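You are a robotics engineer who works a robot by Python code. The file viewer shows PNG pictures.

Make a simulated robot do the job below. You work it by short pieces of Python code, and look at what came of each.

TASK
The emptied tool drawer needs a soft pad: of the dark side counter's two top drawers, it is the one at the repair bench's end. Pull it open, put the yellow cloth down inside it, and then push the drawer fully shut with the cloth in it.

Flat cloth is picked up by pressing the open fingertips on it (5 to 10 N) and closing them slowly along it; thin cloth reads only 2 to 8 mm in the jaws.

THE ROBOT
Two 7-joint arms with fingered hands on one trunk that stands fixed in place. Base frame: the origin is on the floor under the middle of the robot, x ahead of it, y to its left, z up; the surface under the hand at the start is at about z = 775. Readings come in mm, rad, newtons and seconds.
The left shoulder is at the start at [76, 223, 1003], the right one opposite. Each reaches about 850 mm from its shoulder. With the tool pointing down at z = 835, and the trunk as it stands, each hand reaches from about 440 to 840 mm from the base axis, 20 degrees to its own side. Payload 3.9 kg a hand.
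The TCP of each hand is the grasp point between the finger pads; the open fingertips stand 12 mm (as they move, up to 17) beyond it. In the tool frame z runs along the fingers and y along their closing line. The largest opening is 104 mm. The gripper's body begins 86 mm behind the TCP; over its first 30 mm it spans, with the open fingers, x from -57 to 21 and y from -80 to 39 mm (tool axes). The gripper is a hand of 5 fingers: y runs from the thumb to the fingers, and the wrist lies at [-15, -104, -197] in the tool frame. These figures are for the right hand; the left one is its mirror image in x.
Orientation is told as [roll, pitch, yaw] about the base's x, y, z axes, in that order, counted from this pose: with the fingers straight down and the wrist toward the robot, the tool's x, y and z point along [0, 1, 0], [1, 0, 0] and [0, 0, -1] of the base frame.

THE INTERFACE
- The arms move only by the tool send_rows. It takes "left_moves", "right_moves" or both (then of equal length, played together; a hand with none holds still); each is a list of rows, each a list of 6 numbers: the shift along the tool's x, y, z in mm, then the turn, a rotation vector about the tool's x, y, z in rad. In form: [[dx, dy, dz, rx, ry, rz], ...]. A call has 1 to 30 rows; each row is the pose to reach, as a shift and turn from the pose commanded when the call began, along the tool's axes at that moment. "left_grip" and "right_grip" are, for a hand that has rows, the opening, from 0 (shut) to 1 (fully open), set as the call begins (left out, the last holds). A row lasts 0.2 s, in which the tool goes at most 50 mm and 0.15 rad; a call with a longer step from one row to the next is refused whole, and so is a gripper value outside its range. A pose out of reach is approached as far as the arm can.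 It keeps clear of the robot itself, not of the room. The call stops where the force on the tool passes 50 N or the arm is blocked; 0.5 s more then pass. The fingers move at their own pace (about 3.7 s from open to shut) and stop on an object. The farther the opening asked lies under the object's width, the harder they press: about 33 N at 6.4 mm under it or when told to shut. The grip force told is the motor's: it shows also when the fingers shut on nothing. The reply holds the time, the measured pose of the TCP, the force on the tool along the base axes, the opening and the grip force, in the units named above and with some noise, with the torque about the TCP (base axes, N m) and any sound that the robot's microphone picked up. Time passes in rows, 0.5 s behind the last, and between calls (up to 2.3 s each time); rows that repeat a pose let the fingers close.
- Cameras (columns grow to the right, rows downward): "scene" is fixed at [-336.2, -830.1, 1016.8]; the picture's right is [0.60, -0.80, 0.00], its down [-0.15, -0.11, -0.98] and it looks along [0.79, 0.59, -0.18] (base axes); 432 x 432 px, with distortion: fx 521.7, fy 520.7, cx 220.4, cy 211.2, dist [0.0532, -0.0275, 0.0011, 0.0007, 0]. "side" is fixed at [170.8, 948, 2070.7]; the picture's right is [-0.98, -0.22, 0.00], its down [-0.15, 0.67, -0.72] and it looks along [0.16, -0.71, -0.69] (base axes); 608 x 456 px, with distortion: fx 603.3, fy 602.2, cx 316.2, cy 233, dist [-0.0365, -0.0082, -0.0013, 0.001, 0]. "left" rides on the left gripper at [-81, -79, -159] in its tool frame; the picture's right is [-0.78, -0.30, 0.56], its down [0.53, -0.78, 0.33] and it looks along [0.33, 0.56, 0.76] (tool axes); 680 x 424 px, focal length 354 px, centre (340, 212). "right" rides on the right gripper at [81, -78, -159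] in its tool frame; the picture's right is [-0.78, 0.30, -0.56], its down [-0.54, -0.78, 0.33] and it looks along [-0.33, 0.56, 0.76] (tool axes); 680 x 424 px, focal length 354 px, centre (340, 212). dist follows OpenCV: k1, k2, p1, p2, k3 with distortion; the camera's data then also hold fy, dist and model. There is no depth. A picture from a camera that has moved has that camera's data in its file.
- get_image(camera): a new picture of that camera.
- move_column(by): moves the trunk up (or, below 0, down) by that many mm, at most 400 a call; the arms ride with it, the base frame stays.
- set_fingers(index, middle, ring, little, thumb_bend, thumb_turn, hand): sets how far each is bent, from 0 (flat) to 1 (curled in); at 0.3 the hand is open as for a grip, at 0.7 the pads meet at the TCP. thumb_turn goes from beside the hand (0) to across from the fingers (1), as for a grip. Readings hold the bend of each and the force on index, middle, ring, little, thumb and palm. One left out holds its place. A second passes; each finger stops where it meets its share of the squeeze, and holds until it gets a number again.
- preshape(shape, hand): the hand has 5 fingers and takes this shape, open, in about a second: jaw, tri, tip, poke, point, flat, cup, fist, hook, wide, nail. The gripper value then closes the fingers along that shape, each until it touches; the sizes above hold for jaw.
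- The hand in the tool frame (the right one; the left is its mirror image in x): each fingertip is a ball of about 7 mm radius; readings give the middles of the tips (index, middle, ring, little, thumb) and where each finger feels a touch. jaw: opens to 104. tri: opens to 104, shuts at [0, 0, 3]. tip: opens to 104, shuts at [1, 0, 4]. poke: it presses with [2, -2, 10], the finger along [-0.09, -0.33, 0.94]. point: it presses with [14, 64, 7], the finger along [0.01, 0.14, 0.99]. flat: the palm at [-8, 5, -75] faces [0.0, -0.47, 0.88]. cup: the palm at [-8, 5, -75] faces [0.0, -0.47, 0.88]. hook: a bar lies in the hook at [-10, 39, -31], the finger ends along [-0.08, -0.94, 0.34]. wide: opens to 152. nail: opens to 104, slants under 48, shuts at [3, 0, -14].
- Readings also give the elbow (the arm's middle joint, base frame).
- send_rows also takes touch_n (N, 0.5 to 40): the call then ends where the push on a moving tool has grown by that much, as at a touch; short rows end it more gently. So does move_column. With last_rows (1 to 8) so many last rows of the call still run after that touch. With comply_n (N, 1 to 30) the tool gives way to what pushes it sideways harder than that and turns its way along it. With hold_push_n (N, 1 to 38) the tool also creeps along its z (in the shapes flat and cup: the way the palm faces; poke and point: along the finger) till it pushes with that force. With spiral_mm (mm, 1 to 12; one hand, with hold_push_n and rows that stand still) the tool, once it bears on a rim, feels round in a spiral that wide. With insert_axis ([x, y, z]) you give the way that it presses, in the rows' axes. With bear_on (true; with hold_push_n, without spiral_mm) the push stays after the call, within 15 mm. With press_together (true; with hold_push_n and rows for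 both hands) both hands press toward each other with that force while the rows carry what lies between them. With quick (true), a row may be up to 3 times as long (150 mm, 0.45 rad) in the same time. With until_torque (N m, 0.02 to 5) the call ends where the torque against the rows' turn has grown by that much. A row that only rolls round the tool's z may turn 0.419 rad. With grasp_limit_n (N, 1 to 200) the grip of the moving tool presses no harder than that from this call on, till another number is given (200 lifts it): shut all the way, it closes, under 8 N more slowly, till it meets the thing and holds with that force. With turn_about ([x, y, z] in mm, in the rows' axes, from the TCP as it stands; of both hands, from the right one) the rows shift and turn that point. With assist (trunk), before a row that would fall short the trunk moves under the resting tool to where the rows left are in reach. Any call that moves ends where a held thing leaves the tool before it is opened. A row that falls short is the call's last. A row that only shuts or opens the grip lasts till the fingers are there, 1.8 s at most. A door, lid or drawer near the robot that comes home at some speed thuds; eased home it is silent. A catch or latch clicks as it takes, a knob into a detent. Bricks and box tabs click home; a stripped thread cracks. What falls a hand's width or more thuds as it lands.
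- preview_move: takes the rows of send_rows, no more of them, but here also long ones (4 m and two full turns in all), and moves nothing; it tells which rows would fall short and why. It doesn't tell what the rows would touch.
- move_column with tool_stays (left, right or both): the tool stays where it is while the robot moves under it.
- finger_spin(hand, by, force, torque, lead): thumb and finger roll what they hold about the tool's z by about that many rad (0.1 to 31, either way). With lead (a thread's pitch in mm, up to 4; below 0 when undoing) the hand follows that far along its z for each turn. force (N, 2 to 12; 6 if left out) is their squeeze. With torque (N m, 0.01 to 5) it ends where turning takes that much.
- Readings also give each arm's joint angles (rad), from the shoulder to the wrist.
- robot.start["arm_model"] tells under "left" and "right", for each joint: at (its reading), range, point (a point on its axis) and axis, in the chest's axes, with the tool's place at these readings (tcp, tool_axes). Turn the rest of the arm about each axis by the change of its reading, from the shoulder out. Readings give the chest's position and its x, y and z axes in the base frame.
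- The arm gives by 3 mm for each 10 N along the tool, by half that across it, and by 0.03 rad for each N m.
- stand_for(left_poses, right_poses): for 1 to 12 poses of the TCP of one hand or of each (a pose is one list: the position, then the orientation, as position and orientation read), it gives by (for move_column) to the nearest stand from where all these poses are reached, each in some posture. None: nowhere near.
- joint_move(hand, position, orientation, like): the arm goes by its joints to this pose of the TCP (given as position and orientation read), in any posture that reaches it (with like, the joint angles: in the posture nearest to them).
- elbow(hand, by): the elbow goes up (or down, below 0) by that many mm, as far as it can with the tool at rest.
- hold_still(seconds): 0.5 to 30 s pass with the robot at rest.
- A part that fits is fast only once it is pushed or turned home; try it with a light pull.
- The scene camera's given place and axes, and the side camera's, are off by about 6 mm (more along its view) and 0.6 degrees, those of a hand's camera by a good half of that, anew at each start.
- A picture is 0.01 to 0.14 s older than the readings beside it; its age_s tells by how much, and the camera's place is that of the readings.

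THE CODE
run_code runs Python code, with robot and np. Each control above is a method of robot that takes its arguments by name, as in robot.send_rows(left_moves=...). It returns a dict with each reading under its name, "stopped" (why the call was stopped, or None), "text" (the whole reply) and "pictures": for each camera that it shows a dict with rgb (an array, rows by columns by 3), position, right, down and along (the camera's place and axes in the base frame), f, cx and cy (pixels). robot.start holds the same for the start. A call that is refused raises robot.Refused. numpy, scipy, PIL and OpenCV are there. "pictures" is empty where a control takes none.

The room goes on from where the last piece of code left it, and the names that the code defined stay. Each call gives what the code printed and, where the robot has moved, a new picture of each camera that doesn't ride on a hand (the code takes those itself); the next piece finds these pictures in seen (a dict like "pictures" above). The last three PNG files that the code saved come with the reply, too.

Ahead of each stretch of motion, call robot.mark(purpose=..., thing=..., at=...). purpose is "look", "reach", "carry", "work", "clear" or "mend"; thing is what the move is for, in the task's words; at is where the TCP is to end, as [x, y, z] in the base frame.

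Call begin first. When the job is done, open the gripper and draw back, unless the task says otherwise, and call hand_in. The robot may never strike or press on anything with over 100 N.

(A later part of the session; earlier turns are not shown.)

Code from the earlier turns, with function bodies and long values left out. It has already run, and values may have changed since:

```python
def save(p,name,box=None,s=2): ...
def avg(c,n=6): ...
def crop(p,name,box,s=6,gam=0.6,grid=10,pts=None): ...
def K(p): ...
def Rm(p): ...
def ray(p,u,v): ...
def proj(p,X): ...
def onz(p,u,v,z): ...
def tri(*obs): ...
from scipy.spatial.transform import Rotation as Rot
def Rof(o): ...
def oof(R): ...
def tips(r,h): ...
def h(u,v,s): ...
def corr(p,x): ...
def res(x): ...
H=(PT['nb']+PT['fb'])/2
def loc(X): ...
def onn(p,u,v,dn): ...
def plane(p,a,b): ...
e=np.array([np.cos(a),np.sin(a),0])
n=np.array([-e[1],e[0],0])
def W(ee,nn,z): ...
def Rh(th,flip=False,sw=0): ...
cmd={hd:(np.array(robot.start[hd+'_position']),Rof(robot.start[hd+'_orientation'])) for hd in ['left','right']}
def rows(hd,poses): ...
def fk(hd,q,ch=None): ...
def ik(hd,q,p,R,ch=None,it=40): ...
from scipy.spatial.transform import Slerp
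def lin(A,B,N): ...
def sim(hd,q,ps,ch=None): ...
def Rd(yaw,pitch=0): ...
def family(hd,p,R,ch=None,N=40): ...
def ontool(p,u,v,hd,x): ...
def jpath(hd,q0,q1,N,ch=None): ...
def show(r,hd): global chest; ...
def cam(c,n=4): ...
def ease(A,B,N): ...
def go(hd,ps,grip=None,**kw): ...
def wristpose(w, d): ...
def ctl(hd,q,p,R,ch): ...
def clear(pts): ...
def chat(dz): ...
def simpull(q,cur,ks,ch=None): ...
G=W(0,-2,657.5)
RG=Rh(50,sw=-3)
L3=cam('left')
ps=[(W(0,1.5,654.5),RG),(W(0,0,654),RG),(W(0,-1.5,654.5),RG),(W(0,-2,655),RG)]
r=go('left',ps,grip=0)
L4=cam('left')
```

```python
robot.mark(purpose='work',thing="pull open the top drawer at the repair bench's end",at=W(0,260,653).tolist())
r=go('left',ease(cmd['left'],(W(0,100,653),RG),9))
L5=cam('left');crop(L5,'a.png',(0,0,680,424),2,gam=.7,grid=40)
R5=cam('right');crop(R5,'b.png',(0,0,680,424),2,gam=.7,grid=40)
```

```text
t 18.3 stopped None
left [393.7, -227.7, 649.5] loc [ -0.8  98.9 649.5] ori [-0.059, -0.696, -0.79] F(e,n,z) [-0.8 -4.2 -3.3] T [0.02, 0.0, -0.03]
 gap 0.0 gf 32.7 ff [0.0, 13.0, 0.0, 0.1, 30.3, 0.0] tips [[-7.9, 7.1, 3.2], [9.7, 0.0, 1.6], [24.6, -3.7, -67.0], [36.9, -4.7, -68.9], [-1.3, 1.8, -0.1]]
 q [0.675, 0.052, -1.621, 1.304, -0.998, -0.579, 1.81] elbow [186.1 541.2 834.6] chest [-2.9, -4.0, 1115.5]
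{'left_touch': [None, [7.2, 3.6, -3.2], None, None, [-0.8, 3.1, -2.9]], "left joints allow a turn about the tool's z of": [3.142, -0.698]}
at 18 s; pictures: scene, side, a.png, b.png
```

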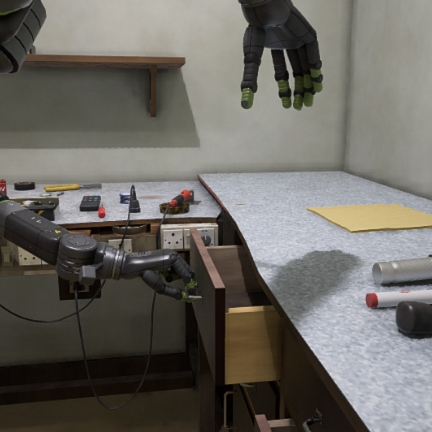

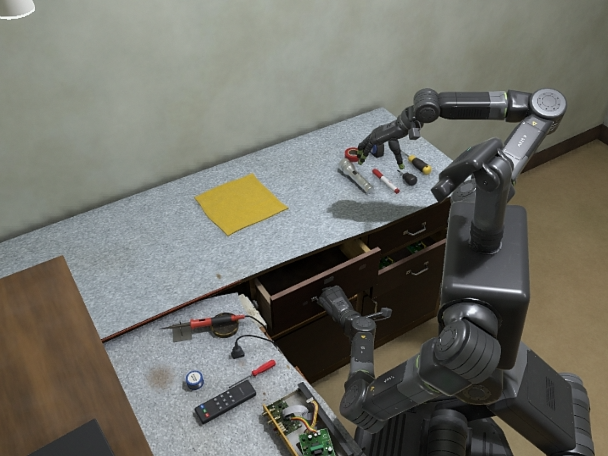

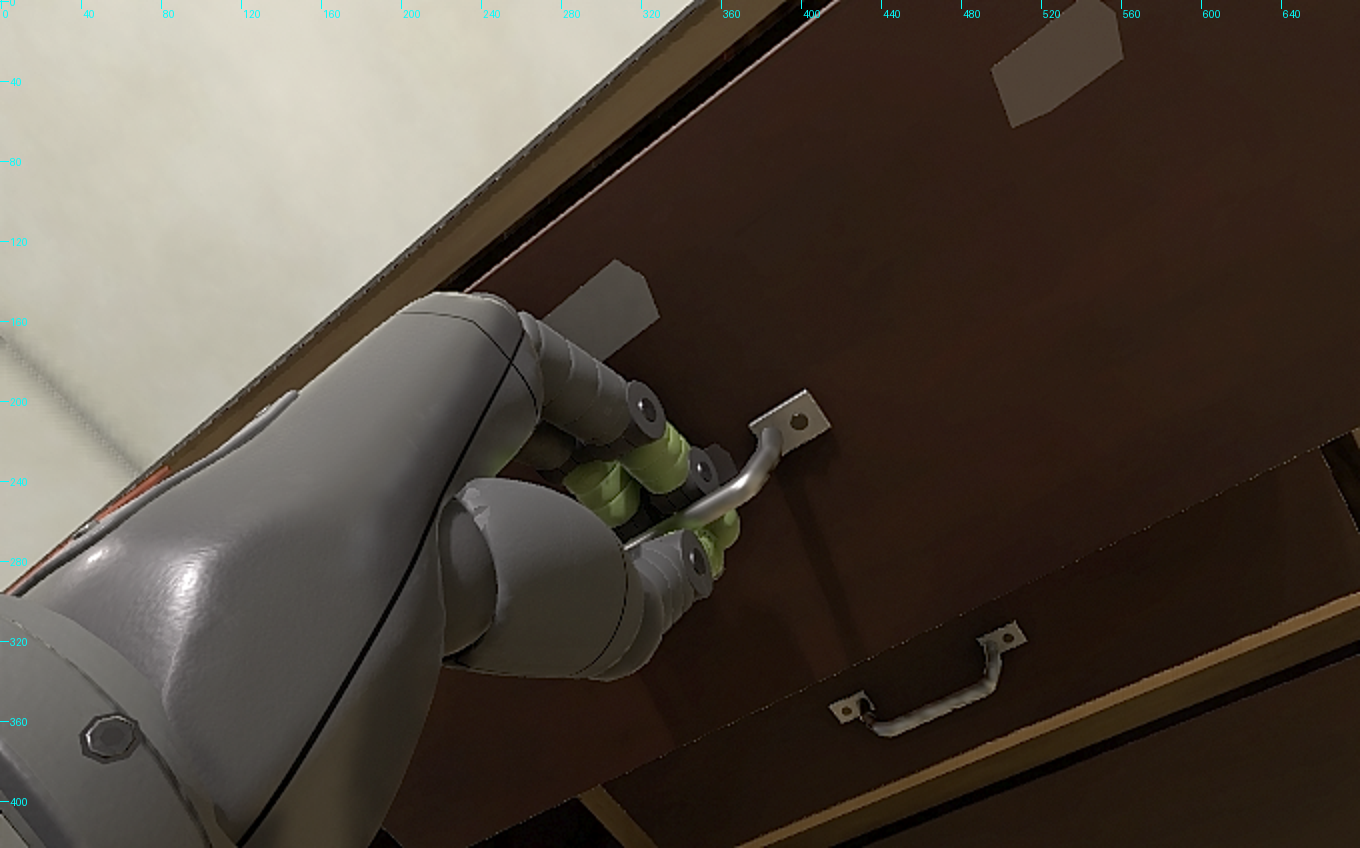

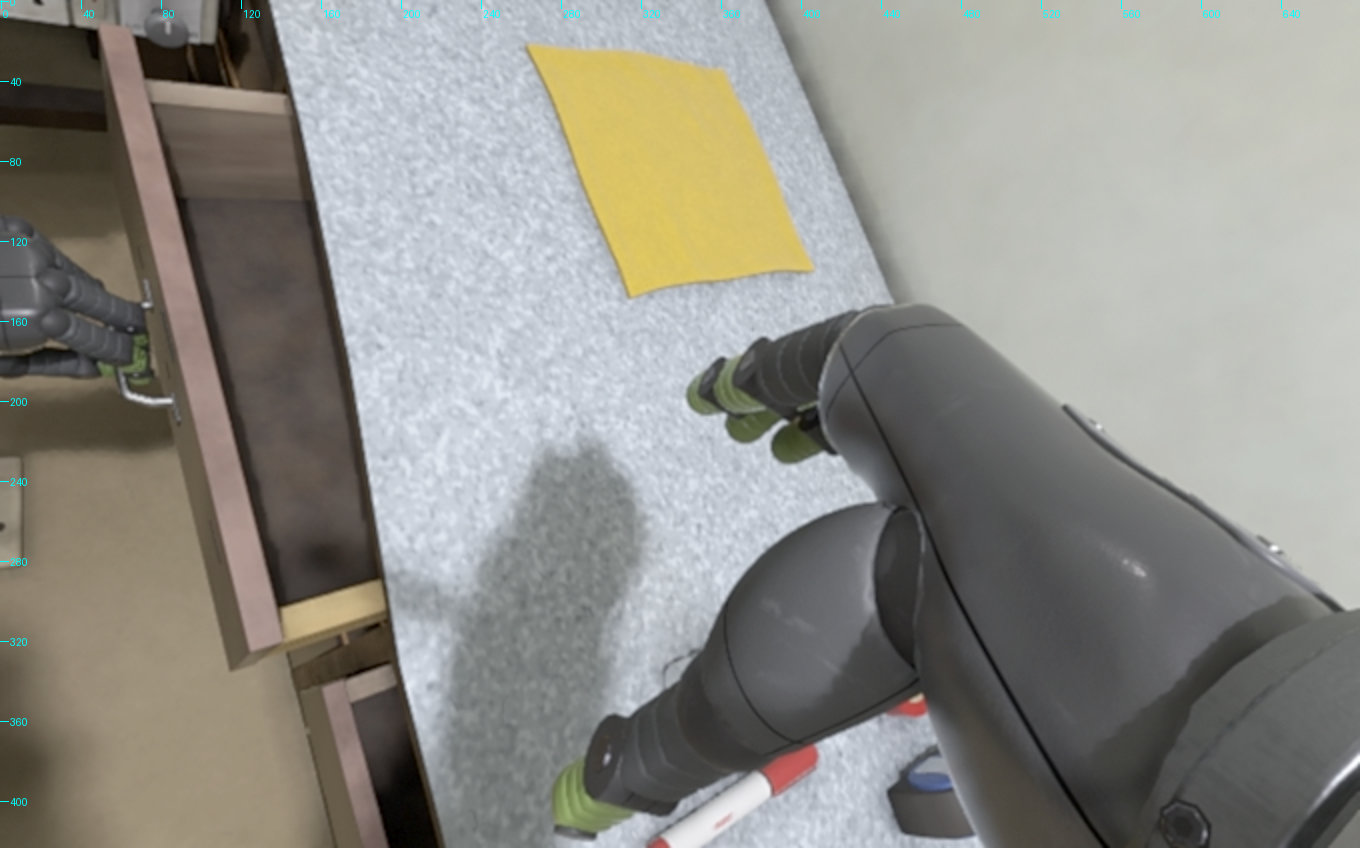

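```python
G=W(0,0,652)
def swivel(hd,q,dz):
    q=np.array(q,float);p,R,pts,_=fk(hd,q);z0=pts[3][2]
    for i in range(100):
        t,T,pts,ax=fk(hd,q);J=np.vstack([np.cross(ax,t-pts).T/300,ax.T]);nv=np.linalg.svd(J)[2][-1]
        if (fk(hd,q+.01*nv)[2][3][2]-pts[3][2])*dz<0:nv=-nv
        if abs(pts[3][2]-z0)>=abs(dz):break
        q,_=ik(hd,q+.03*nv,p,R)
    return q
for dz in (-25,-40,60,80):
    q=swivel('left',r['left_joint angles'],dz);print(dz,q.round(2),loc(fk('left',q)[2][3]))
    simpull(q,cmd['left'],(130,160,200,240,280))
S5=cam('scene');D5=cam('side')
crop(S5,'a.png',(170,220,310,400),6,gam=.6);crop(D5,'b.png',(240,220,400,350),7,gam=.6)
```

```text
-25 [ 0.5   0.04 -1.36  1.3  -1.05 -0.41  1.6 ] [150.7 571.2 812.2]
    130 [ 0.46  0.12 -1.38  1.42 -1.04 -0.45  1.56] 0.0 [161. 597. 808.] 25
    160 [ 0.42  0.19 -1.39  1.52 -1.05 -0.48  1.55] 0.0 [168. 624. 805.] 17
    200 [ 0.36  0.29 -1.4   1.63 -1.09 -0.51  1.55] 0.0 [176. 660. 805.] 12
    240 [ 0.3   0.38 -1.41  1.73 -1.16 -0.53  1.58] 0.0 [182. 695. 808.] 10
    280 [ 0.24  0.47 -1.42  1.81 -1.25 -0.54  1.63] 0.0 [187. 730. 815.] 13
-40 [ 0.34 -0.01 -1.13  1.3  -1.01 -0.26  1.33] [109.4 590.8 797.4]
    130 [ 0.3   0.07 -1.16  1.42 -0.99 -0.3   1.31] 0.0 [118. 619. 793.] 53
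    160 [ 0.25  0.14 -1.16  1.52 -1.   -0.32  1.3 ] 0.0 [123. 648. 791.] 48
    200 [ 0.17  0.23 -1.16  1.63 -1.05 -0.32  1.31] 0.0 [125. 687. 791.] 46
    240 [ 0.08  0.31 -1.13  1.73 -1.12 -0.31  1.34] 0.0 [123. 726. 795.] 49
    280 [-0.03  0.39 -1.08  1.81 -1.25 -0.28  1.41] 0.0 [116. 767. 804.] 59
60 [ 0.98 -0.03 -2.07  1.3  -0.81 -0.85  2.13] [216.7 474.8 898.6]
    130 [ 0.97  0.03 -2.08  1.42 -0.83 -0.91  2.08] 0.0 [231. 492. 894.] 28
    160 [ 0.95  0.09 -2.11  1.52 -0.85 -0.97  2.06] 0.0 [243. 508. 891.] 20
    200 [ 0.94  0.17 -2.14  1.63 -0.89 -1.04  2.04] 0.0 [256. 530. 888.] 11
    240 [ 0.9   0.25 -2.17  1.73 -0.96 -1.09  2.  ] 0.0 [266. 558. 881.] 3
    280 [ 0.83  0.34 -2.17  1.81 -1.04 -1.1   1.97] 0.0 [273. 593. 873.] -6
80 [ 1.06 -0.09 -2.2   1.3  -0.75 -0.92  2.23] [215.7 454.3 918.4]
    130 [ 1.    0.01 -2.13  1.42 -0.8  -0.94  2.12] 0.0 [231. 483. 902.] 34
    160 [ 0.99  0.07 -2.16  1.52 -0.82 -1.    2.1 ] 0.0 [243. 498. 899.] 26
    200 [ 0.95  0.16 -2.17  1.63 -0.88 -1.05  2.05] 0.0 [256. 525. 891.] 14
    240 [ 0.9   0.25 -2.17  1.73 -0.96 -1.09  2.  ] 0.0 [266. 558. 881.] 3
    280 [ 0.83  0.34 -2.17  1.81 -1.04 -1.1   1.97] 0.0 [273. 593. 873.] -6
at 18 s; pictures: a.png, b.png
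```

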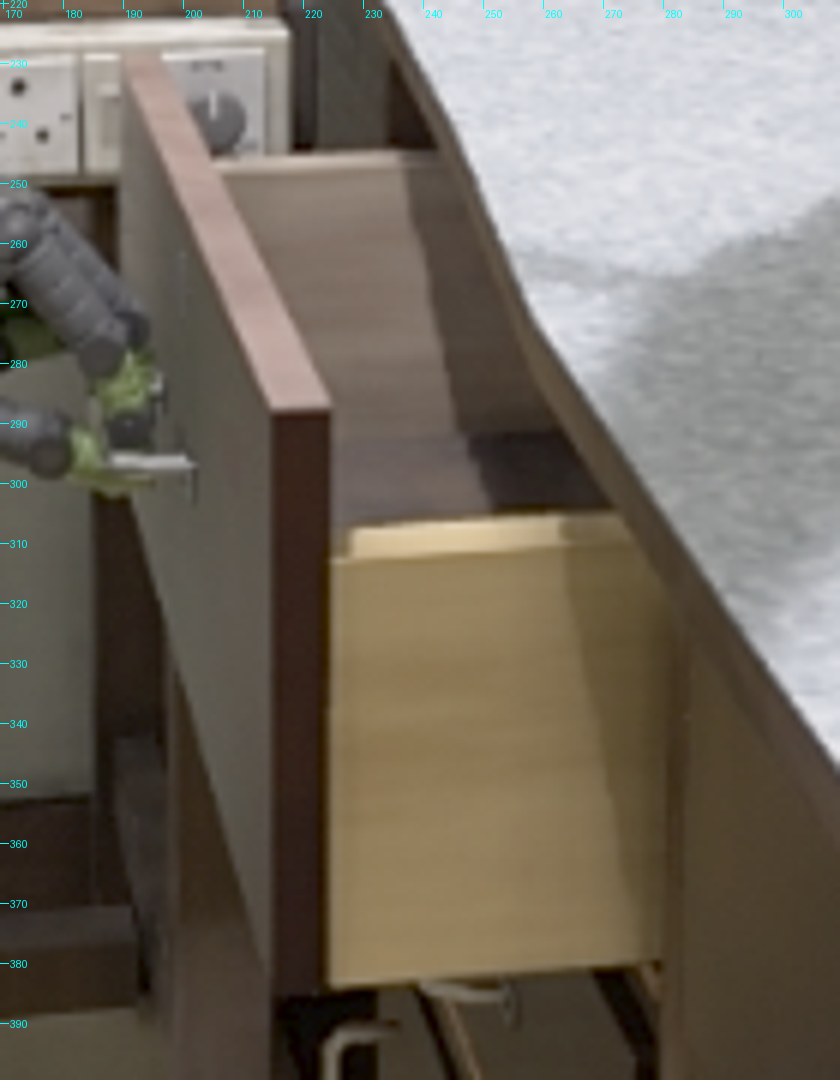

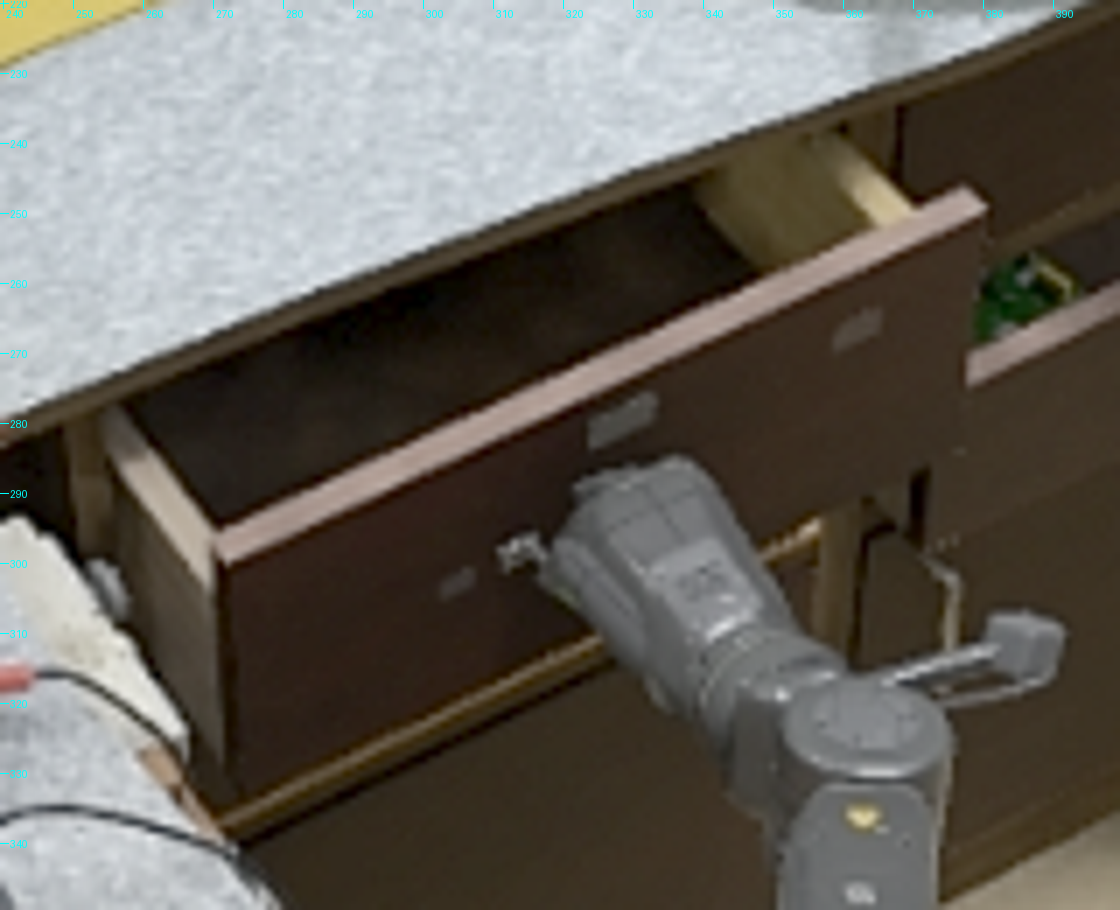

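```python
r=robot.elbow(hand='left',by=-37);show(r,'left')
print(robot.preview_move(left_moves=rows('left',lin(cmd['left'],(W(0,300,652),RG),10)))['text'])
if loc(r['left_elbow'])[0]<135:
    r=go('left',ease(cmd['left'],(W(0,200,652),RG),8))
```

```text
t 19.4 stopped None
left [393.8, -227.7, 649.4] loc [ -0.7  98.8 649.4] ori [-0.049, -0.695, -0.794] F(e,n,z) [ 0.2 -3.2 -3. ] T [-0.02, 0.04, -0.01]
 gap 0.0 gf 32.9 ff [0.1, 0.0, 0.0, 0.0, 30.6, 0.0] tips [[-7.9, 7.1, 3.2], [9.7, 0.0, 1.6], [24.6, -3.7, -67.0], [36.9, -4.7, -68.9], [-1.3, 1.8, -0.1]]
 q [0.419, 0.016, -1.25, 1.302, -1.051, -0.34, 1.477] elbow [131.5 583.9 802. ] chest [-3.6, -2.5, 1116.3]
{'left_touch': [None, None, None, None, [-1.3, 3.3, -3.3]]}
every row is in reach
left fingertips at the last pose, as now bent (base frame): [[251.0, -95.0, 654.0], [260.0, -78.0, 650.0], [241.0, -33.0, 698.0], [248.0, -22.0, 700.0], [252.0, -86.0, 652.0]]
t 21.3 stopped None
left [322.7, -155.4, 648.8] loc [ -0.2 200.2 648.8] ori [-0.048, -0.699, -0.795] F(e,n,z) [-1.  -5.3 -0.6] T [0.01, 0.04, -0.03]
 gap 0.0 gf 32.8 ff [0.1, 0.0, 0.1, 0.1, 0.0, 0.1] tips [[-7.9, 7.1, 3.2], [9.7, 0.0, 1.6], [24.6, -3.7, -67.0], [36.9, -4.7, -68.9], [-0.6, 1.5, -0.2]]
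 q [0.257, 0.258, -1.269, 1.62, -1.107, -0.401, 1.456] elbow [150.3 673.5 796.5] chest [-3.7, -3.9, 1113.8]
{"left joints allow a turn about the tool's z of": [4.363, -0.698]}
at 21 s; pictures: scene, side
```

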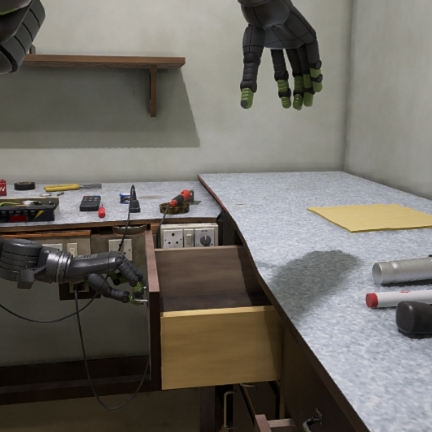

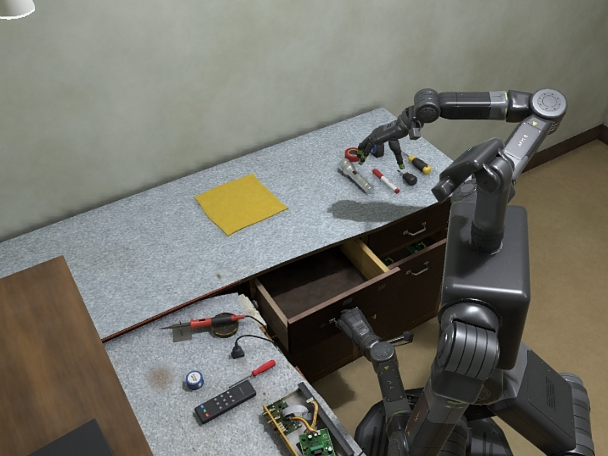

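```python
r=go('left',lin(cmd['left'],(W(-0.5,290,652),RG),12),touch_n=7)
print(r['text'][-300:])
R6=cam('right');crop(R6,'b.png',(0,0,680,424),2,gam=.7,grid=40)
S6=cam('scene');D6=cam('side')
crop(S6,'a.png',(0,200,320,420),4,gam=.6,grid=20);crop(D6,'c.png',(180,160,460,456),4,gam=.6,grid=20)
```

```text
t 25.3 stopped None
left [260.5, -93.3, 648.3] loc [ -0.6 288.1 648.3] ori [-0.049, -0.701, -0.793] F(e,n,z) [-0.1 -4.7  0.4] T [-0.03, 0.01, -0.01]
 gap 0.0 gf 32.7 ff [0.3, 0.1, 0.0, 0.0, 0.1, 0.0] tips [[-7.9, 7.1, 3.2], [9.7, 0.0, 1.6], [24.6, -3.7, -67.0], [36.9, -4.7, -68.9], [-0.6, 1.5, -0.2]]
 q [0.08, 0.456, -1.246, 1.815, -1.323, -0.412, 1.581] elbow [156.2 760.8 808.1] chest [-3.3, -1.4, 1114.9]
{"left joints allow a turn about the tool's z of": [2.094, -0.524]}
, 2.243, 1.861, -0.873, 0.178]
right_elbow: [-109.5, -494.5, 1227.4]
left joints allow a turn about the tool's z of: [2.094, -0.524]
trunk travel left (down, up): [-231.0, 160.0]
chest position: [-3.3, -1.4, 1114.9]
chest axes: [[0.9957, 0.0002, -0.0922], [0.0, 1.0, 0.002], [0.0922, -0.002, 0.9957]]
at 25 s; pictures: scene, side, b.png, a.png, c.png
```

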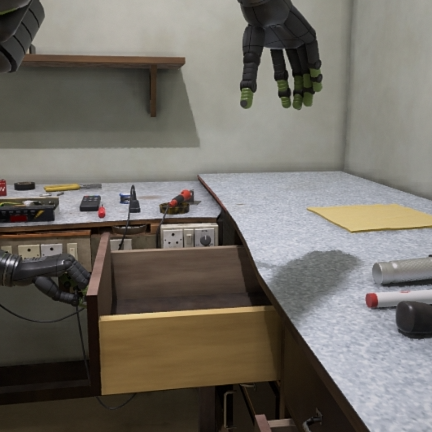

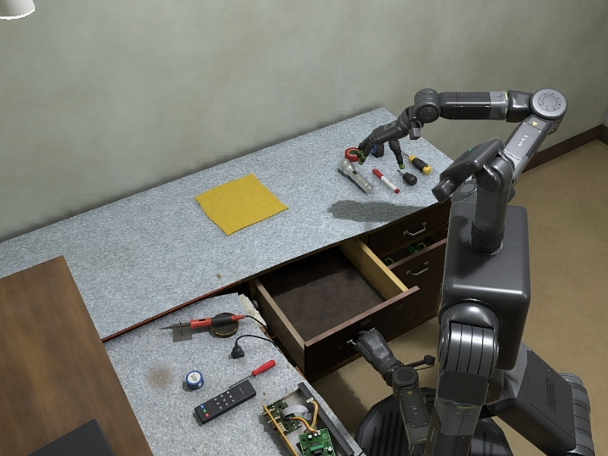

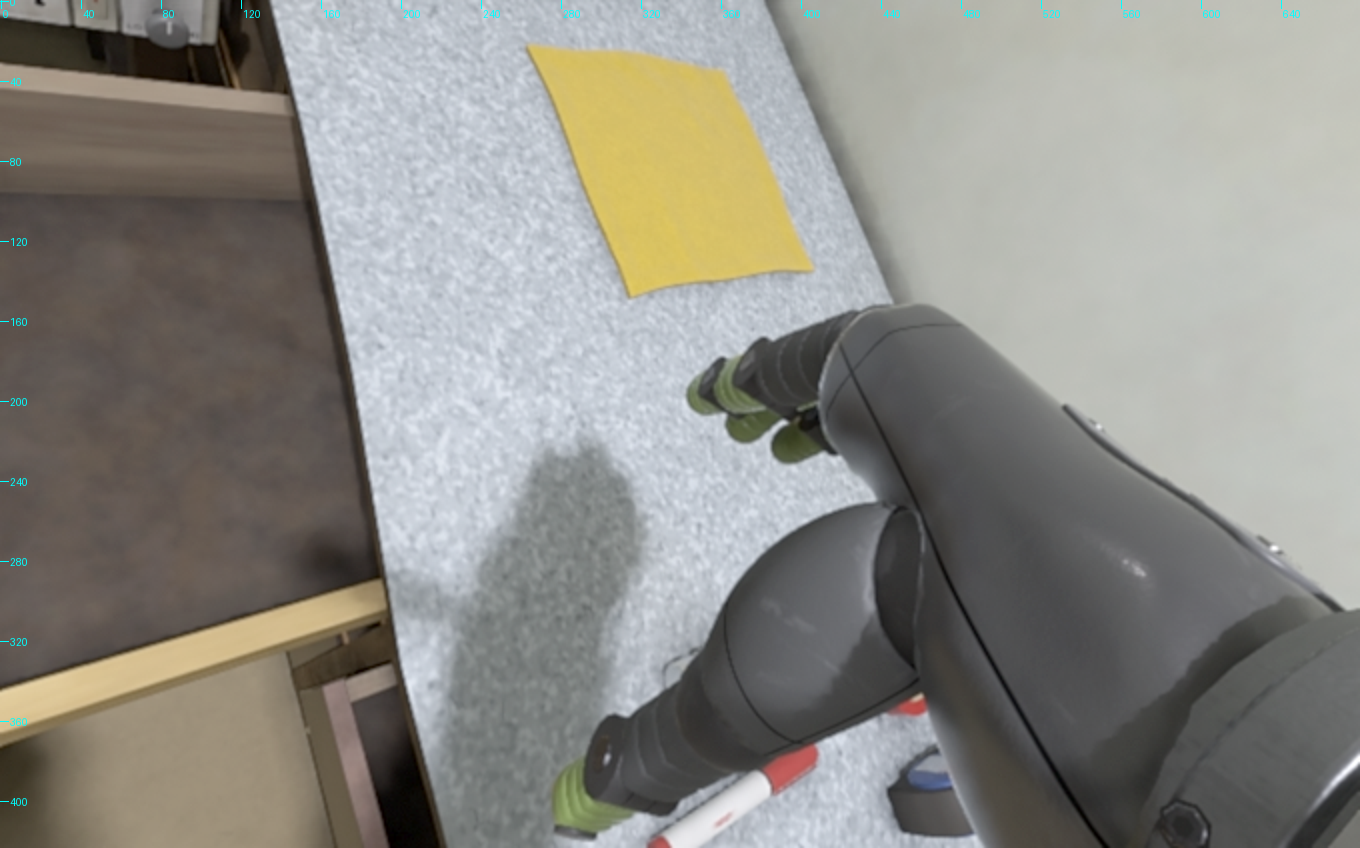

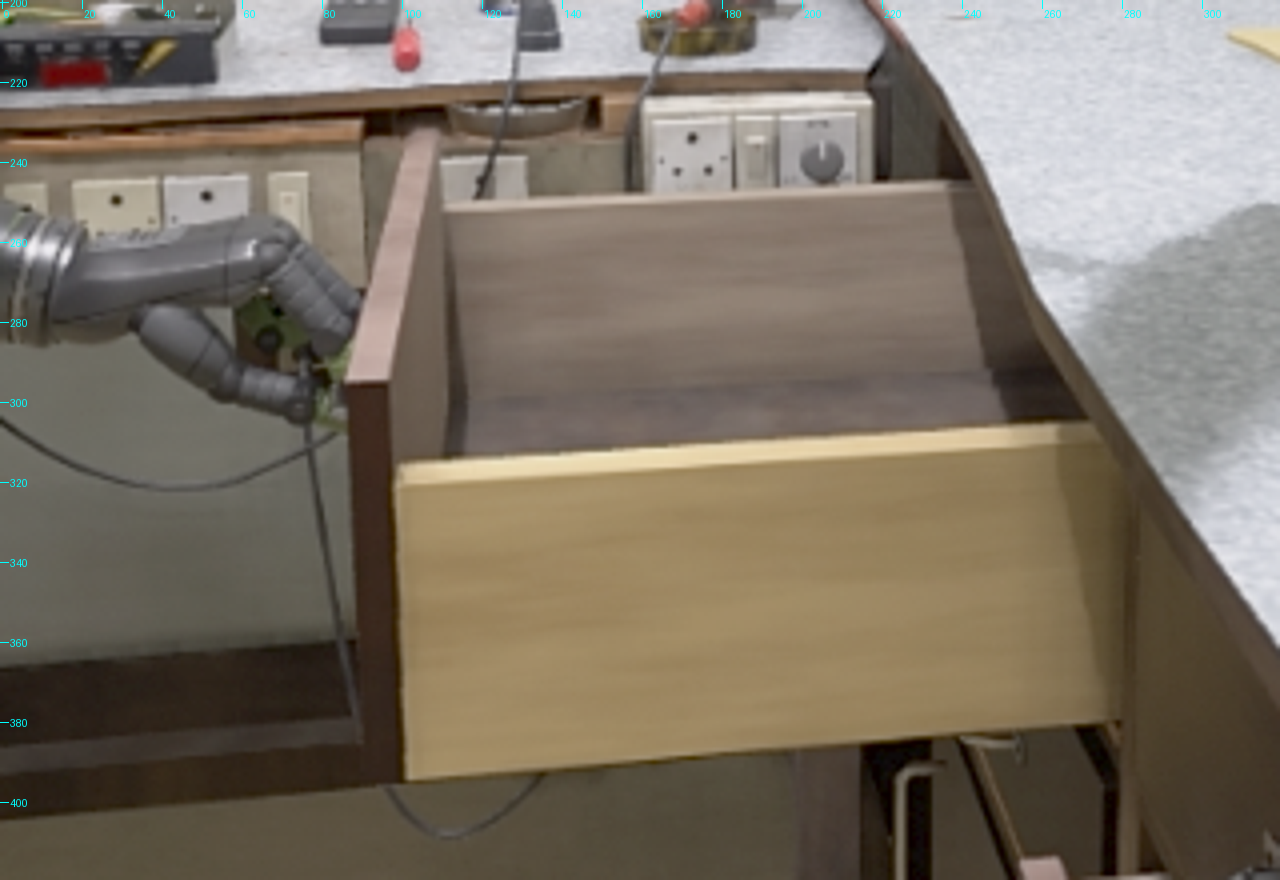

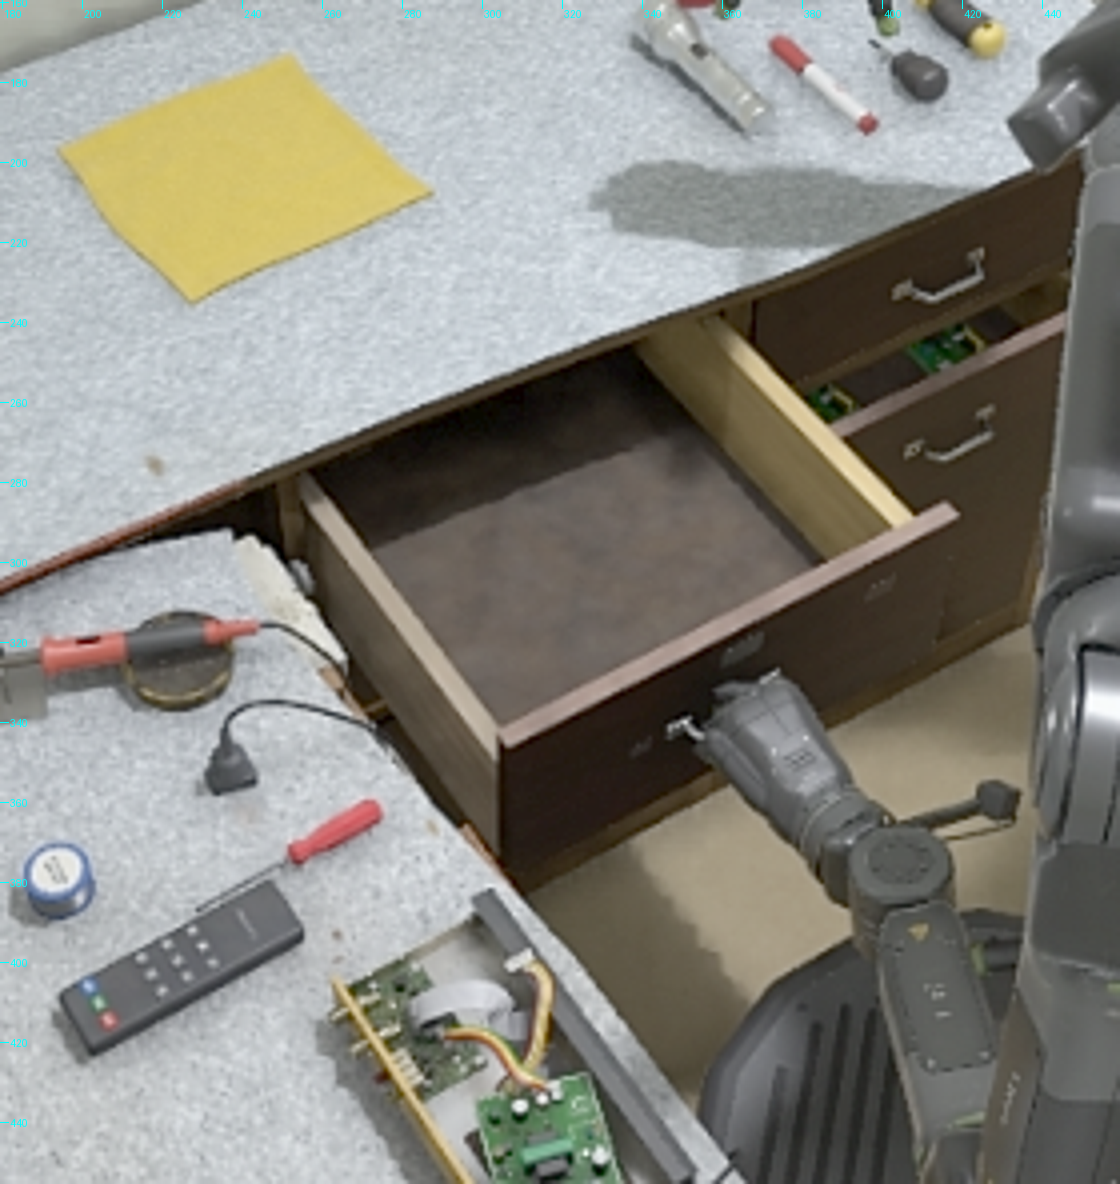

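```python
def sc(x,y): return ((x+.5)/4-.5,200+(y+.5)/4-.5)
def sd(x,y): return (180+(x+.5)/4-.5,160+(y+.5)/4-.5)
for nm,a_,b_ in [('front near inner',sc(388,381),sd(946,502)),('front far inner',sc(441,128),sd(499,728)),('front near outer',sc(346,383),sd(959,514))]:
    X,er=tri((S6,*a_),(D6,*b_));print(nm,loc(X),er)
def line_n(*o):
    # line along n seen in several cameras -> (e,z)
    A=[];b=[]
    for p,u,v in o:
        oo,d=ray(p,u,v);N=np.cross(d,n);N/=np.linalg.norm(N);A.append(N);b.append(N@oo)
    X=np.linalg.lstsq(np.vstack(A+[n]),np.r_[b,H@n],rcond=None)[0];return loc(X)
print('near side top inner',line_n((S6,*sc(700,445)),(D6,*sd(800,426)),(R6,*h(200,631,2))))
print('far side top inner',line_n((S6,*sc(700,201)),(D6,*sd(410,604)),(R6,*h(150,102,2))))
print('far floor',line_n((S6,*sc(700,385)),(R6,*h(150,197,2))))
def one(p,u,v,ee):
    o,d=ray(p,u,v); return o+d*((H-o)@e+ee)/(d@e)
print('floor',loc(one(S6,*sc(700,385),163)),loc(one(R6,*h(150,197,2),163)),loc(one(D6,*sd(730,452),-186)))
print('cloth',[loc(onz(D6,*sd(*q),778)).tolist() for q in [(193,302),(434,191),(290,53),(58,150)]])
qR=r['right_joint angles'];cmd['right']=(np.array(r['right_position']),Rof(r['right_orientation']))
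def simc(hd,q,ps,N=8):
    q=np.array(q,float);cur=fk(hd,q)[:2]
    for P_ in ps:
        for p,R in lin(cur,P_,N): q,er=ctl(hd,q,p,R,None)
        cur=P_;pts=fk(hd,q)[2]
        print('  ',loc(P_[0]),'q',q.round(2),'er',round(er,3),'elb',loc(pts[3]).round(),'wr',loc(pts[5]).round())
    return q
for nn in (-245,-265):
    R=Rd(-41)
    ps=[(W(88,nn,840),R),(W(88,nn,785),R),(W(70,-200,1010),R),(W(0,60,1000),R),(W(0,50,790),R),(W(0,170,640),R)]
    print(nn,robot.preview_move(right_moves=rows('right',ps))['text'][:330]);simc('right',qR,ps)
```

```text
front near inner [-206.2  250.9  741.3] [0.4, 0.4]
front far inner [176.7 250.9 740.6] [0.7, 0.7]
front near outer [-206.6  265.6  741.7] [0.2, 0.2]
near side top inner [-185.2   -0.   701. ]
far side top inner [159.    0.  698.9]
far floor [157.1  -0.  593.1]
floor [163.  113.3 590.8] [163.   57.  584.2] [-186.    20.   593.3]
cloth [[183.2, -193.6, 778.0], [-40.6, -208.6, 778.0], [-25.5, -431.6, 778.0], [198.5, -417.0, 778.0]]
-245 every row is in reach
right fingertips at the last pose, as now bent (base frame): [[393.0, -208.0, 637.0], [383.0, -221.0, 636.0], [372.0, -234.0, 640.0], [360.0, -244.0, 659.0], [301.0, -136.0, 638.0]]
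   [  88. -245.  840.] q [ 1.23  0.49 -0.69  0.82  0.36 -1.29  0.83] er 0.0 elb [-156.   61. 1001.] wr [  65. -142. 1037.]
   [  88. -245.  785.] q [ 1.17  0.45 -0.7   0.72  0.34 -1.16  0.86] er 0.0 elb [-151.   70.  983.] wr [  65. -142.  982.]
   [  70. -200. 1010.] q [ 1.45  0.63 -0.79  1.15  0.54 -1.69  0.87] er 0.0 elb [-187.   36. 1069.] wr [  47.  -97. 1207.]
   [   0.   60. 1000.] q [ 2.13  0.96 -1.79  2.24  1.28 -1.78  1.91] er 0.0 elb [-301.   43. 1200.] wr [ -23.  163. 1197.]
   [ -0.  50. 790.] q [ 1.77  0.87 -2.17  2.17  0.76 -1.47  2.22] er 0.0 elb [-261.   27. 1125.] wr [-22. 153. 987.]
   [  0. 170. 640.] q [ 1.27  0.54 -2.17  2.03  0.46 -1.62  2.59] er 0.0 elb [-174.   60.  991.] wr [-22. 273. 837.]
-265 every row is in reach
right fingertips at the last pose, as now bent (base frame): [[393.0, -208.0, 637.0], [383.0, -221.0, 636.0], [372.0, -234.0, 640.0], [360.0, -244.0, 659.0], [301.0, -136.0, 638.0]]
   [  88. -265.  840.] q [ 1.29  0.44 -0.68  0.64  0.36 -1.2   0.77] er 0.0 elb [-138.   62. 1018.] wr [  65. -162. 1037.]
   [  88. -265.  785.] q [ 1.25  0.4  -0.7   0.51  0.34 -1.05  0.79] er 0.0 elb [-127.   71. 1004.] wr [  65. -162.  982.]
   [  70. -200. 1010.] q [ 1.45  0.62 -0.77  1.15  0.53 -1.7   0.86] er 0.0 elb [-186.   36. 1067.] wr [  47.  -97. 1207.]
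   [   0.   60. 1000.] q [ 2.11  0.96 -1.77  2.24  1.28 -1.79  1.91] er 0.0 elb [-300.   42. 1198.] wr [ -23.  163. 1197.]
   [ -0.  50. 790.] q [ 1.77  0.87 -2.17  2.17  0.76 -1.47  2.22] er 0.0 elb [-261.   27. 1125.] wr [-22. 153. 987.]
   [  0. 170. 640.] q [ 1.27  0.54 -2.17  2.03  0.46 -1.62  2.59] er 0.0 elb [-174.   60.  991.] wr [-22. 273. 837.]
at 25 s; pictures: scene, side
```

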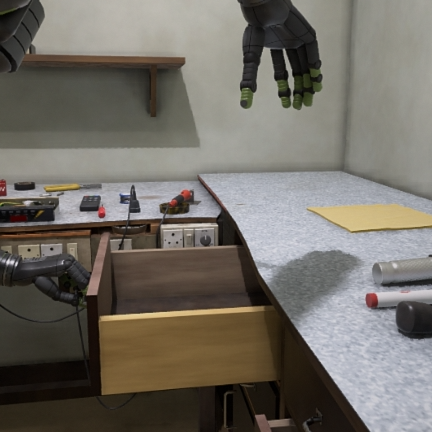

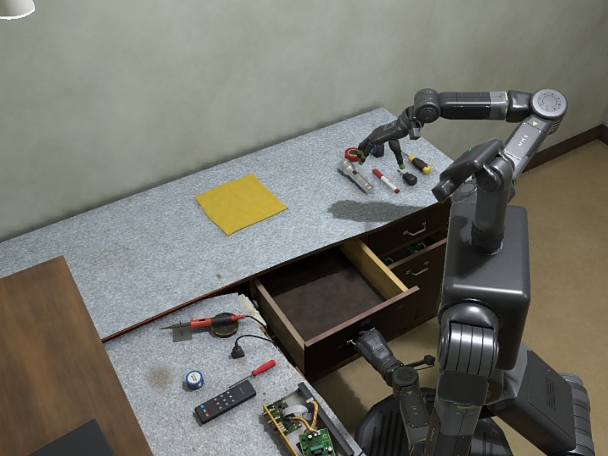

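```python
RC=Rd(-41.3);CP=W(77,-253,793)
def bez(pts,Ra,Rb,N,rot_end=1.0):
    from math import comb
    s=Slerp([0,1],Rot.from_matrix([Ra,Rb]));out=[];k=len(pts)-1
    for t in np.linspace(0,1,N+1)[1:]:
        u=min(1,0.35*t+0.65*(3*t*t-2*t**3))
        out.append((sum(comb(k,i)*u**i*(1-u)**(k-i)*pts[i] for i in range(k+1)),s(min(1,u/rot_end)).as_matrix()))
    return out
ps=bez([cmd['right'][0],W(70,-245,950),W(77,-253,812)],cmd['right'][1],RC,20,0.9)
print(max(np.linalg.norm(ps[i][0]-ps[i-1][0]) for i in range(1,len(ps))))
print(robot.preview_move(right_moves=rows('right',ps))['text'][:200])
robot.mark(purpose='reach',thing='yellow cloth',at=CP.tolist())
r=go('right',ps,grip=0.56);show(r,'left')
print([loc(t).tolist() for t in tips(r,'right')])
R7=cam('right');crop(R7,'a.png',(0,0,680,424),2,gam=.8,grid=40,pts=[np.r_[t[:2],778] for t in tips(r,'right')])
```

```text
36.17592448858144
every row is in reach
right fingertips at the last pose, as now bent (base frame): [[746.0, -454.0, 809.0], [736.0, -467.0, 808.0], [724.0, -480.0, 812.0], [713.0, -490.0, 831.0], [654.0, -381.0, 810.
t 30.4 stopped None
right [697.0, -421.7, 812.1] loc [  77.7 -252.5  812.1] ori [-0.002, -0.001, -0.719] F(e,n,z) [ 0.3  0.3 -0.6] T [-0.01, 0.05, 0.0]
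 gap 57.4 gf 0.1 ff [0.0, 0.0, 0.1, 0.1, 0.0, 0.0] tips [[5.7, 36.1, 3.5], [-11.4, 36.4, 4.3], [-27.1, 37.0, -0.2], [-43.1, 37.8, -12.1], [0.1, -36.9, 3.6]]
 q [1.194, 0.489, -0.689, 0.782, 0.356, -1.225, 0.84] elbow [-158.1   63.7  993.1] chest [-2.4, -1.0, 1116.5]
{'left_touch': [None, None, None, None, [-1.4, 3.0, -3.1]], "right joints allow a turn about the tool's z of": [0.524, -1.047]}
t 30.4 stopped None
left [260.5, -93.1, 648.3] loc [ -0.4 288.2 648.3] ori [-0.049, -0.701, -0.793] F(e,n,z) [-1.5 -2.1 -2.7] T [0.0, -0.03, -0.02]
 gap 0.0 gf 32.9 ff [0.2, 0.1, 0.1, 0.1, 31.2, 0.0] tips [[-7.9, 7.1, 3.2], [9.7, 0.0, 1.6], [24.6, -3.7, -67.0], [36.9, -4.7, -68.9], [-0.6, 1.5, -0.2]]
 q [0.075, 0.454, -1.244, 1.813, -1.333, -0.408, 1.585] elbow [153.4 758.6 810.4] chest [-2.4, -1.0, 1116.5]
{'left_touch': [None, None, None, None, [-1.4, 3.0, -3.1]], "right joints allow a turn about the tool's z of": [0.524, -1.047]}
[[85.9, -288.1, 808.6], [68.9, -289.6, 807.9], [53.3, -291.3, 812.4], [37.4, -293.2, 824.3], [75.3, -215.7, 808.5]]
at 30 s; pictures: scene, side, a.png
```

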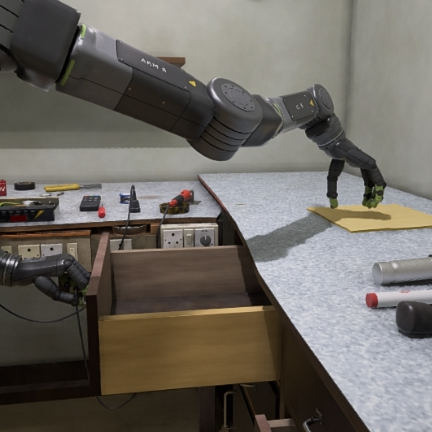

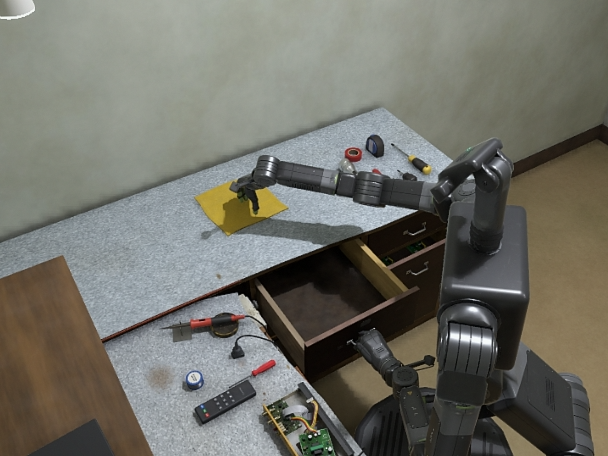

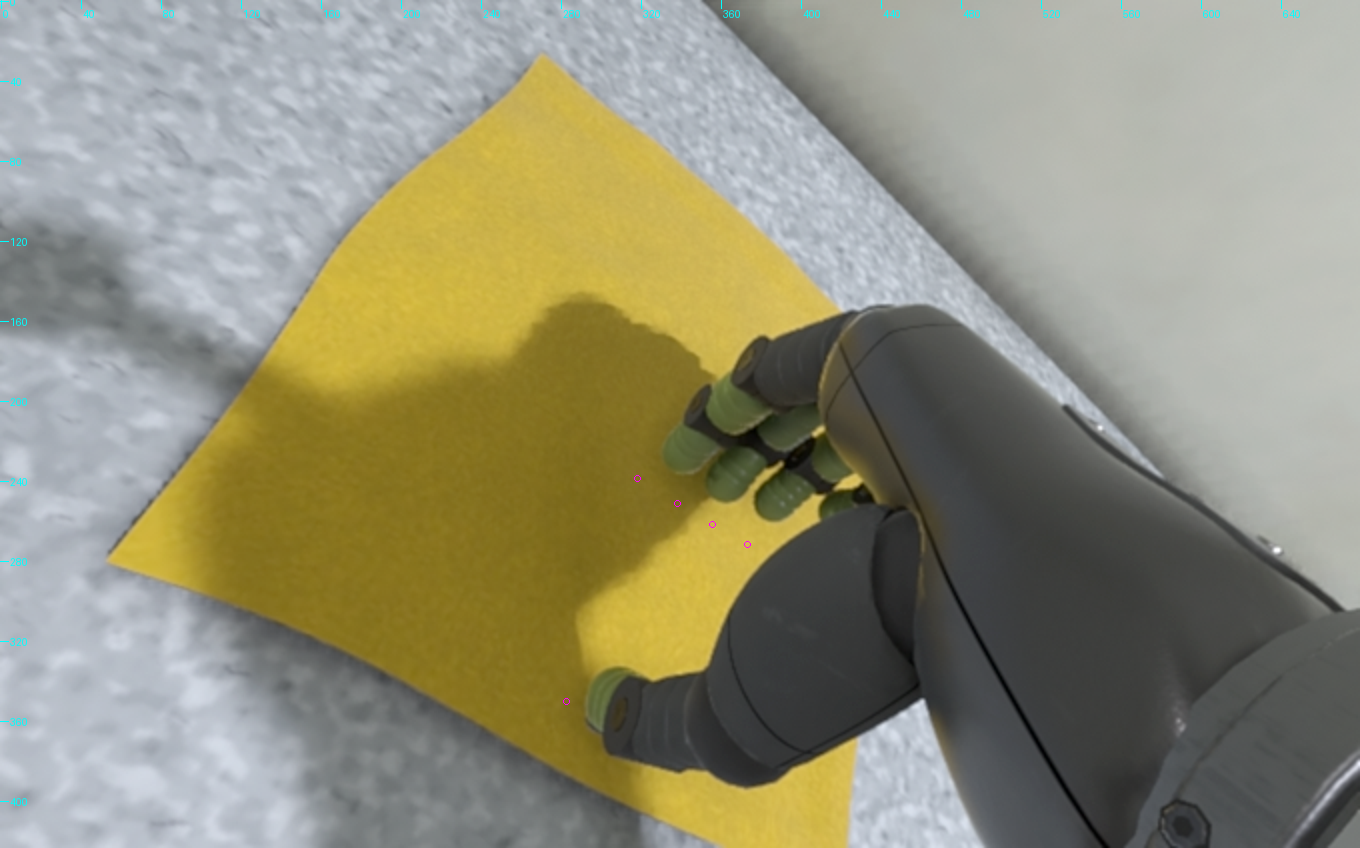

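```python
ps=[(W(77,-253,z),RC) for z in (807,802,797,793,790,788,786,784.5,783,781.5,780)]
r=go('right',ps,touch_n=5)
```

```text
t 32.7 stopped stopped in row 9 (right hand): the force on the tool changed by as much as was asked; the commanded pose now lies on the row's line, as far along as the tool got
right [698.7, -422.3, 789.7] loc [  78.5 -254.1  789.7] ori [-0.002, 0.001, -0.717] F(e,n,z) [-0.4 -0.4  2.2] T [-0.03, 0.0, 0.01]
 gap 58.0 gf 0.1 ff [0.0, 0.0, 0.0, 0.0, 0.1, 0.0] tips [[5.7, 36.1, 3.5], [-11.4, 36.4, 4.3], [-27.1, 37.0, -0.2], [-43.1, 37.8, -12.1], [0.1, -36.9, 3.6]]
 q [1.173, 0.471, -0.689, 0.733, 0.342, -1.168, 0.845] elbow [-155.9   66.6  983.5] chest [-2.9, -0.5, 1116.5]
{'left_touch': [[-10.1, 10.2, -10.6], None, None, None, None], "right joints allow a turn about the tool's z of": [0.349, -1.047], 'stopped in row 9 (right hand)': "the force on the tool changed by as much as was asked; the commanded pose now lies on the row's line, as far along as the tool got"}
at 33 s; pictures: scene, side
```

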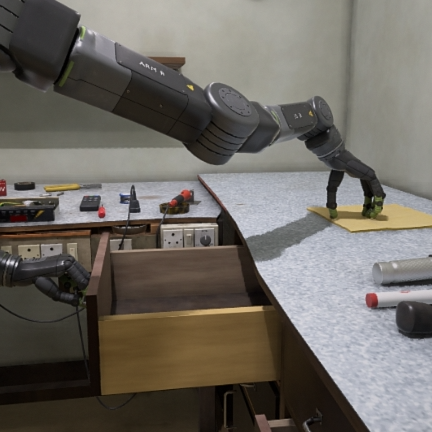

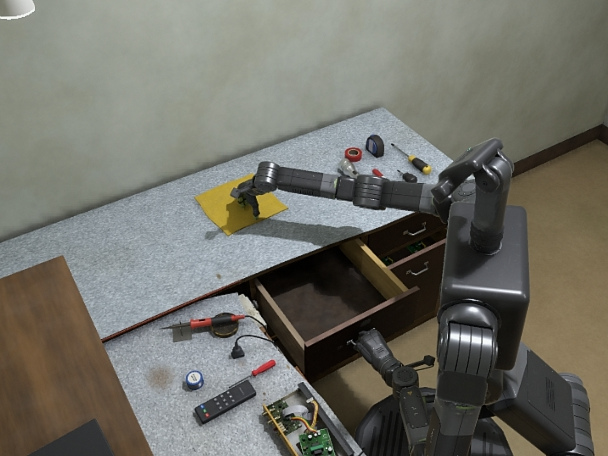

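```python
r=robot.send_rows(right_moves=[[0,0,1.5,0,0,0],[0,0,2.5,0,0,0]]);show(r,'right')
if r['right_contact_force'][2]>4.5:
    r=robot.send_rows(right_moves=[[0,0,0,0,0,0]]*12,right_grip=0,hold_push_n=8);show(r,'right')
cmd['right']=(np.array(r['right_position']),RC)
R7=cam('right');crop(R7,'a.png',(0,0,680,424),2,gam=.8,grid=40)
crop(cam('scene'),'b.png',(290,140,432,250),7,gam=.8)
```

```text
t 33.6 stopped None
right [698.7, -422.0, 789.4] loc [  78.7 -253.9  789.4] ori [-0.002, -0.002, -0.719] F(e,n,z) [-0.5  0.9  4.8] T [0.05, 0.02, -0.02]
 gap 60.4 gf 0.9 ff [0.1, 0.0, 0.0, 0.0, 0.1, 0.1] tips [[5.7, 36.1, 3.5], [-11.4, 36.4, 4.3], [-27.1, 37.0, -0.2], [-43.1, 37.8, -12.1], [-0.4, -36.6, 3.6]]
 q [1.171, 0.469, -0.689, 0.733, 0.34, -1.164, 0.848] elbow [-155.7   66.5  987.5] chest [-3.1, -0.2, 1115.9]
{'left_touch': [[-9.2, 10.7, -11.4], None, None, None, None], "right joints allow a turn about the tool's z of": [0.349, -1.047]}
t 37.3 stopped None
right [699.4, -420.8, 789.9] loc [  80.1 -253.6  789.9] ori [0.006, -0.007, -0.718] F(e,n,z) [-1.6 -1.1  9. ] T [-0.04, -0.12, -0.01]
 gap 0.2 gf 32.6 ff [0.0, 0.1, 0.1, 0.0, 0.1, 0.0] tips [[6.7, 13.4, 6.3], [-9.8, 4.1, 3.1], [-29.1, 2.0, 0.7], [-42.9, 3.0, -13.1], [5.7, -1.2, -0.3]]
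 q [1.168, 0.471, -0.684, 0.738, 0.339, -1.159, 0.85] elbow [-158.1   66.4  987.9] chest [-3.6, -0.1, 1115.9]
{'left_mean force': [1.79, -1.65, 0.22], 'left_touch': [[-9.9, 9.9, -11.4], None, None, None, None], 'right_mean force': [-0.44, -0.97, 8.89], "right joints allow a turn about the tool's z of": [0.349, -0.873]}
at 37 s; pictures: scene, side, a.png, b.png
```

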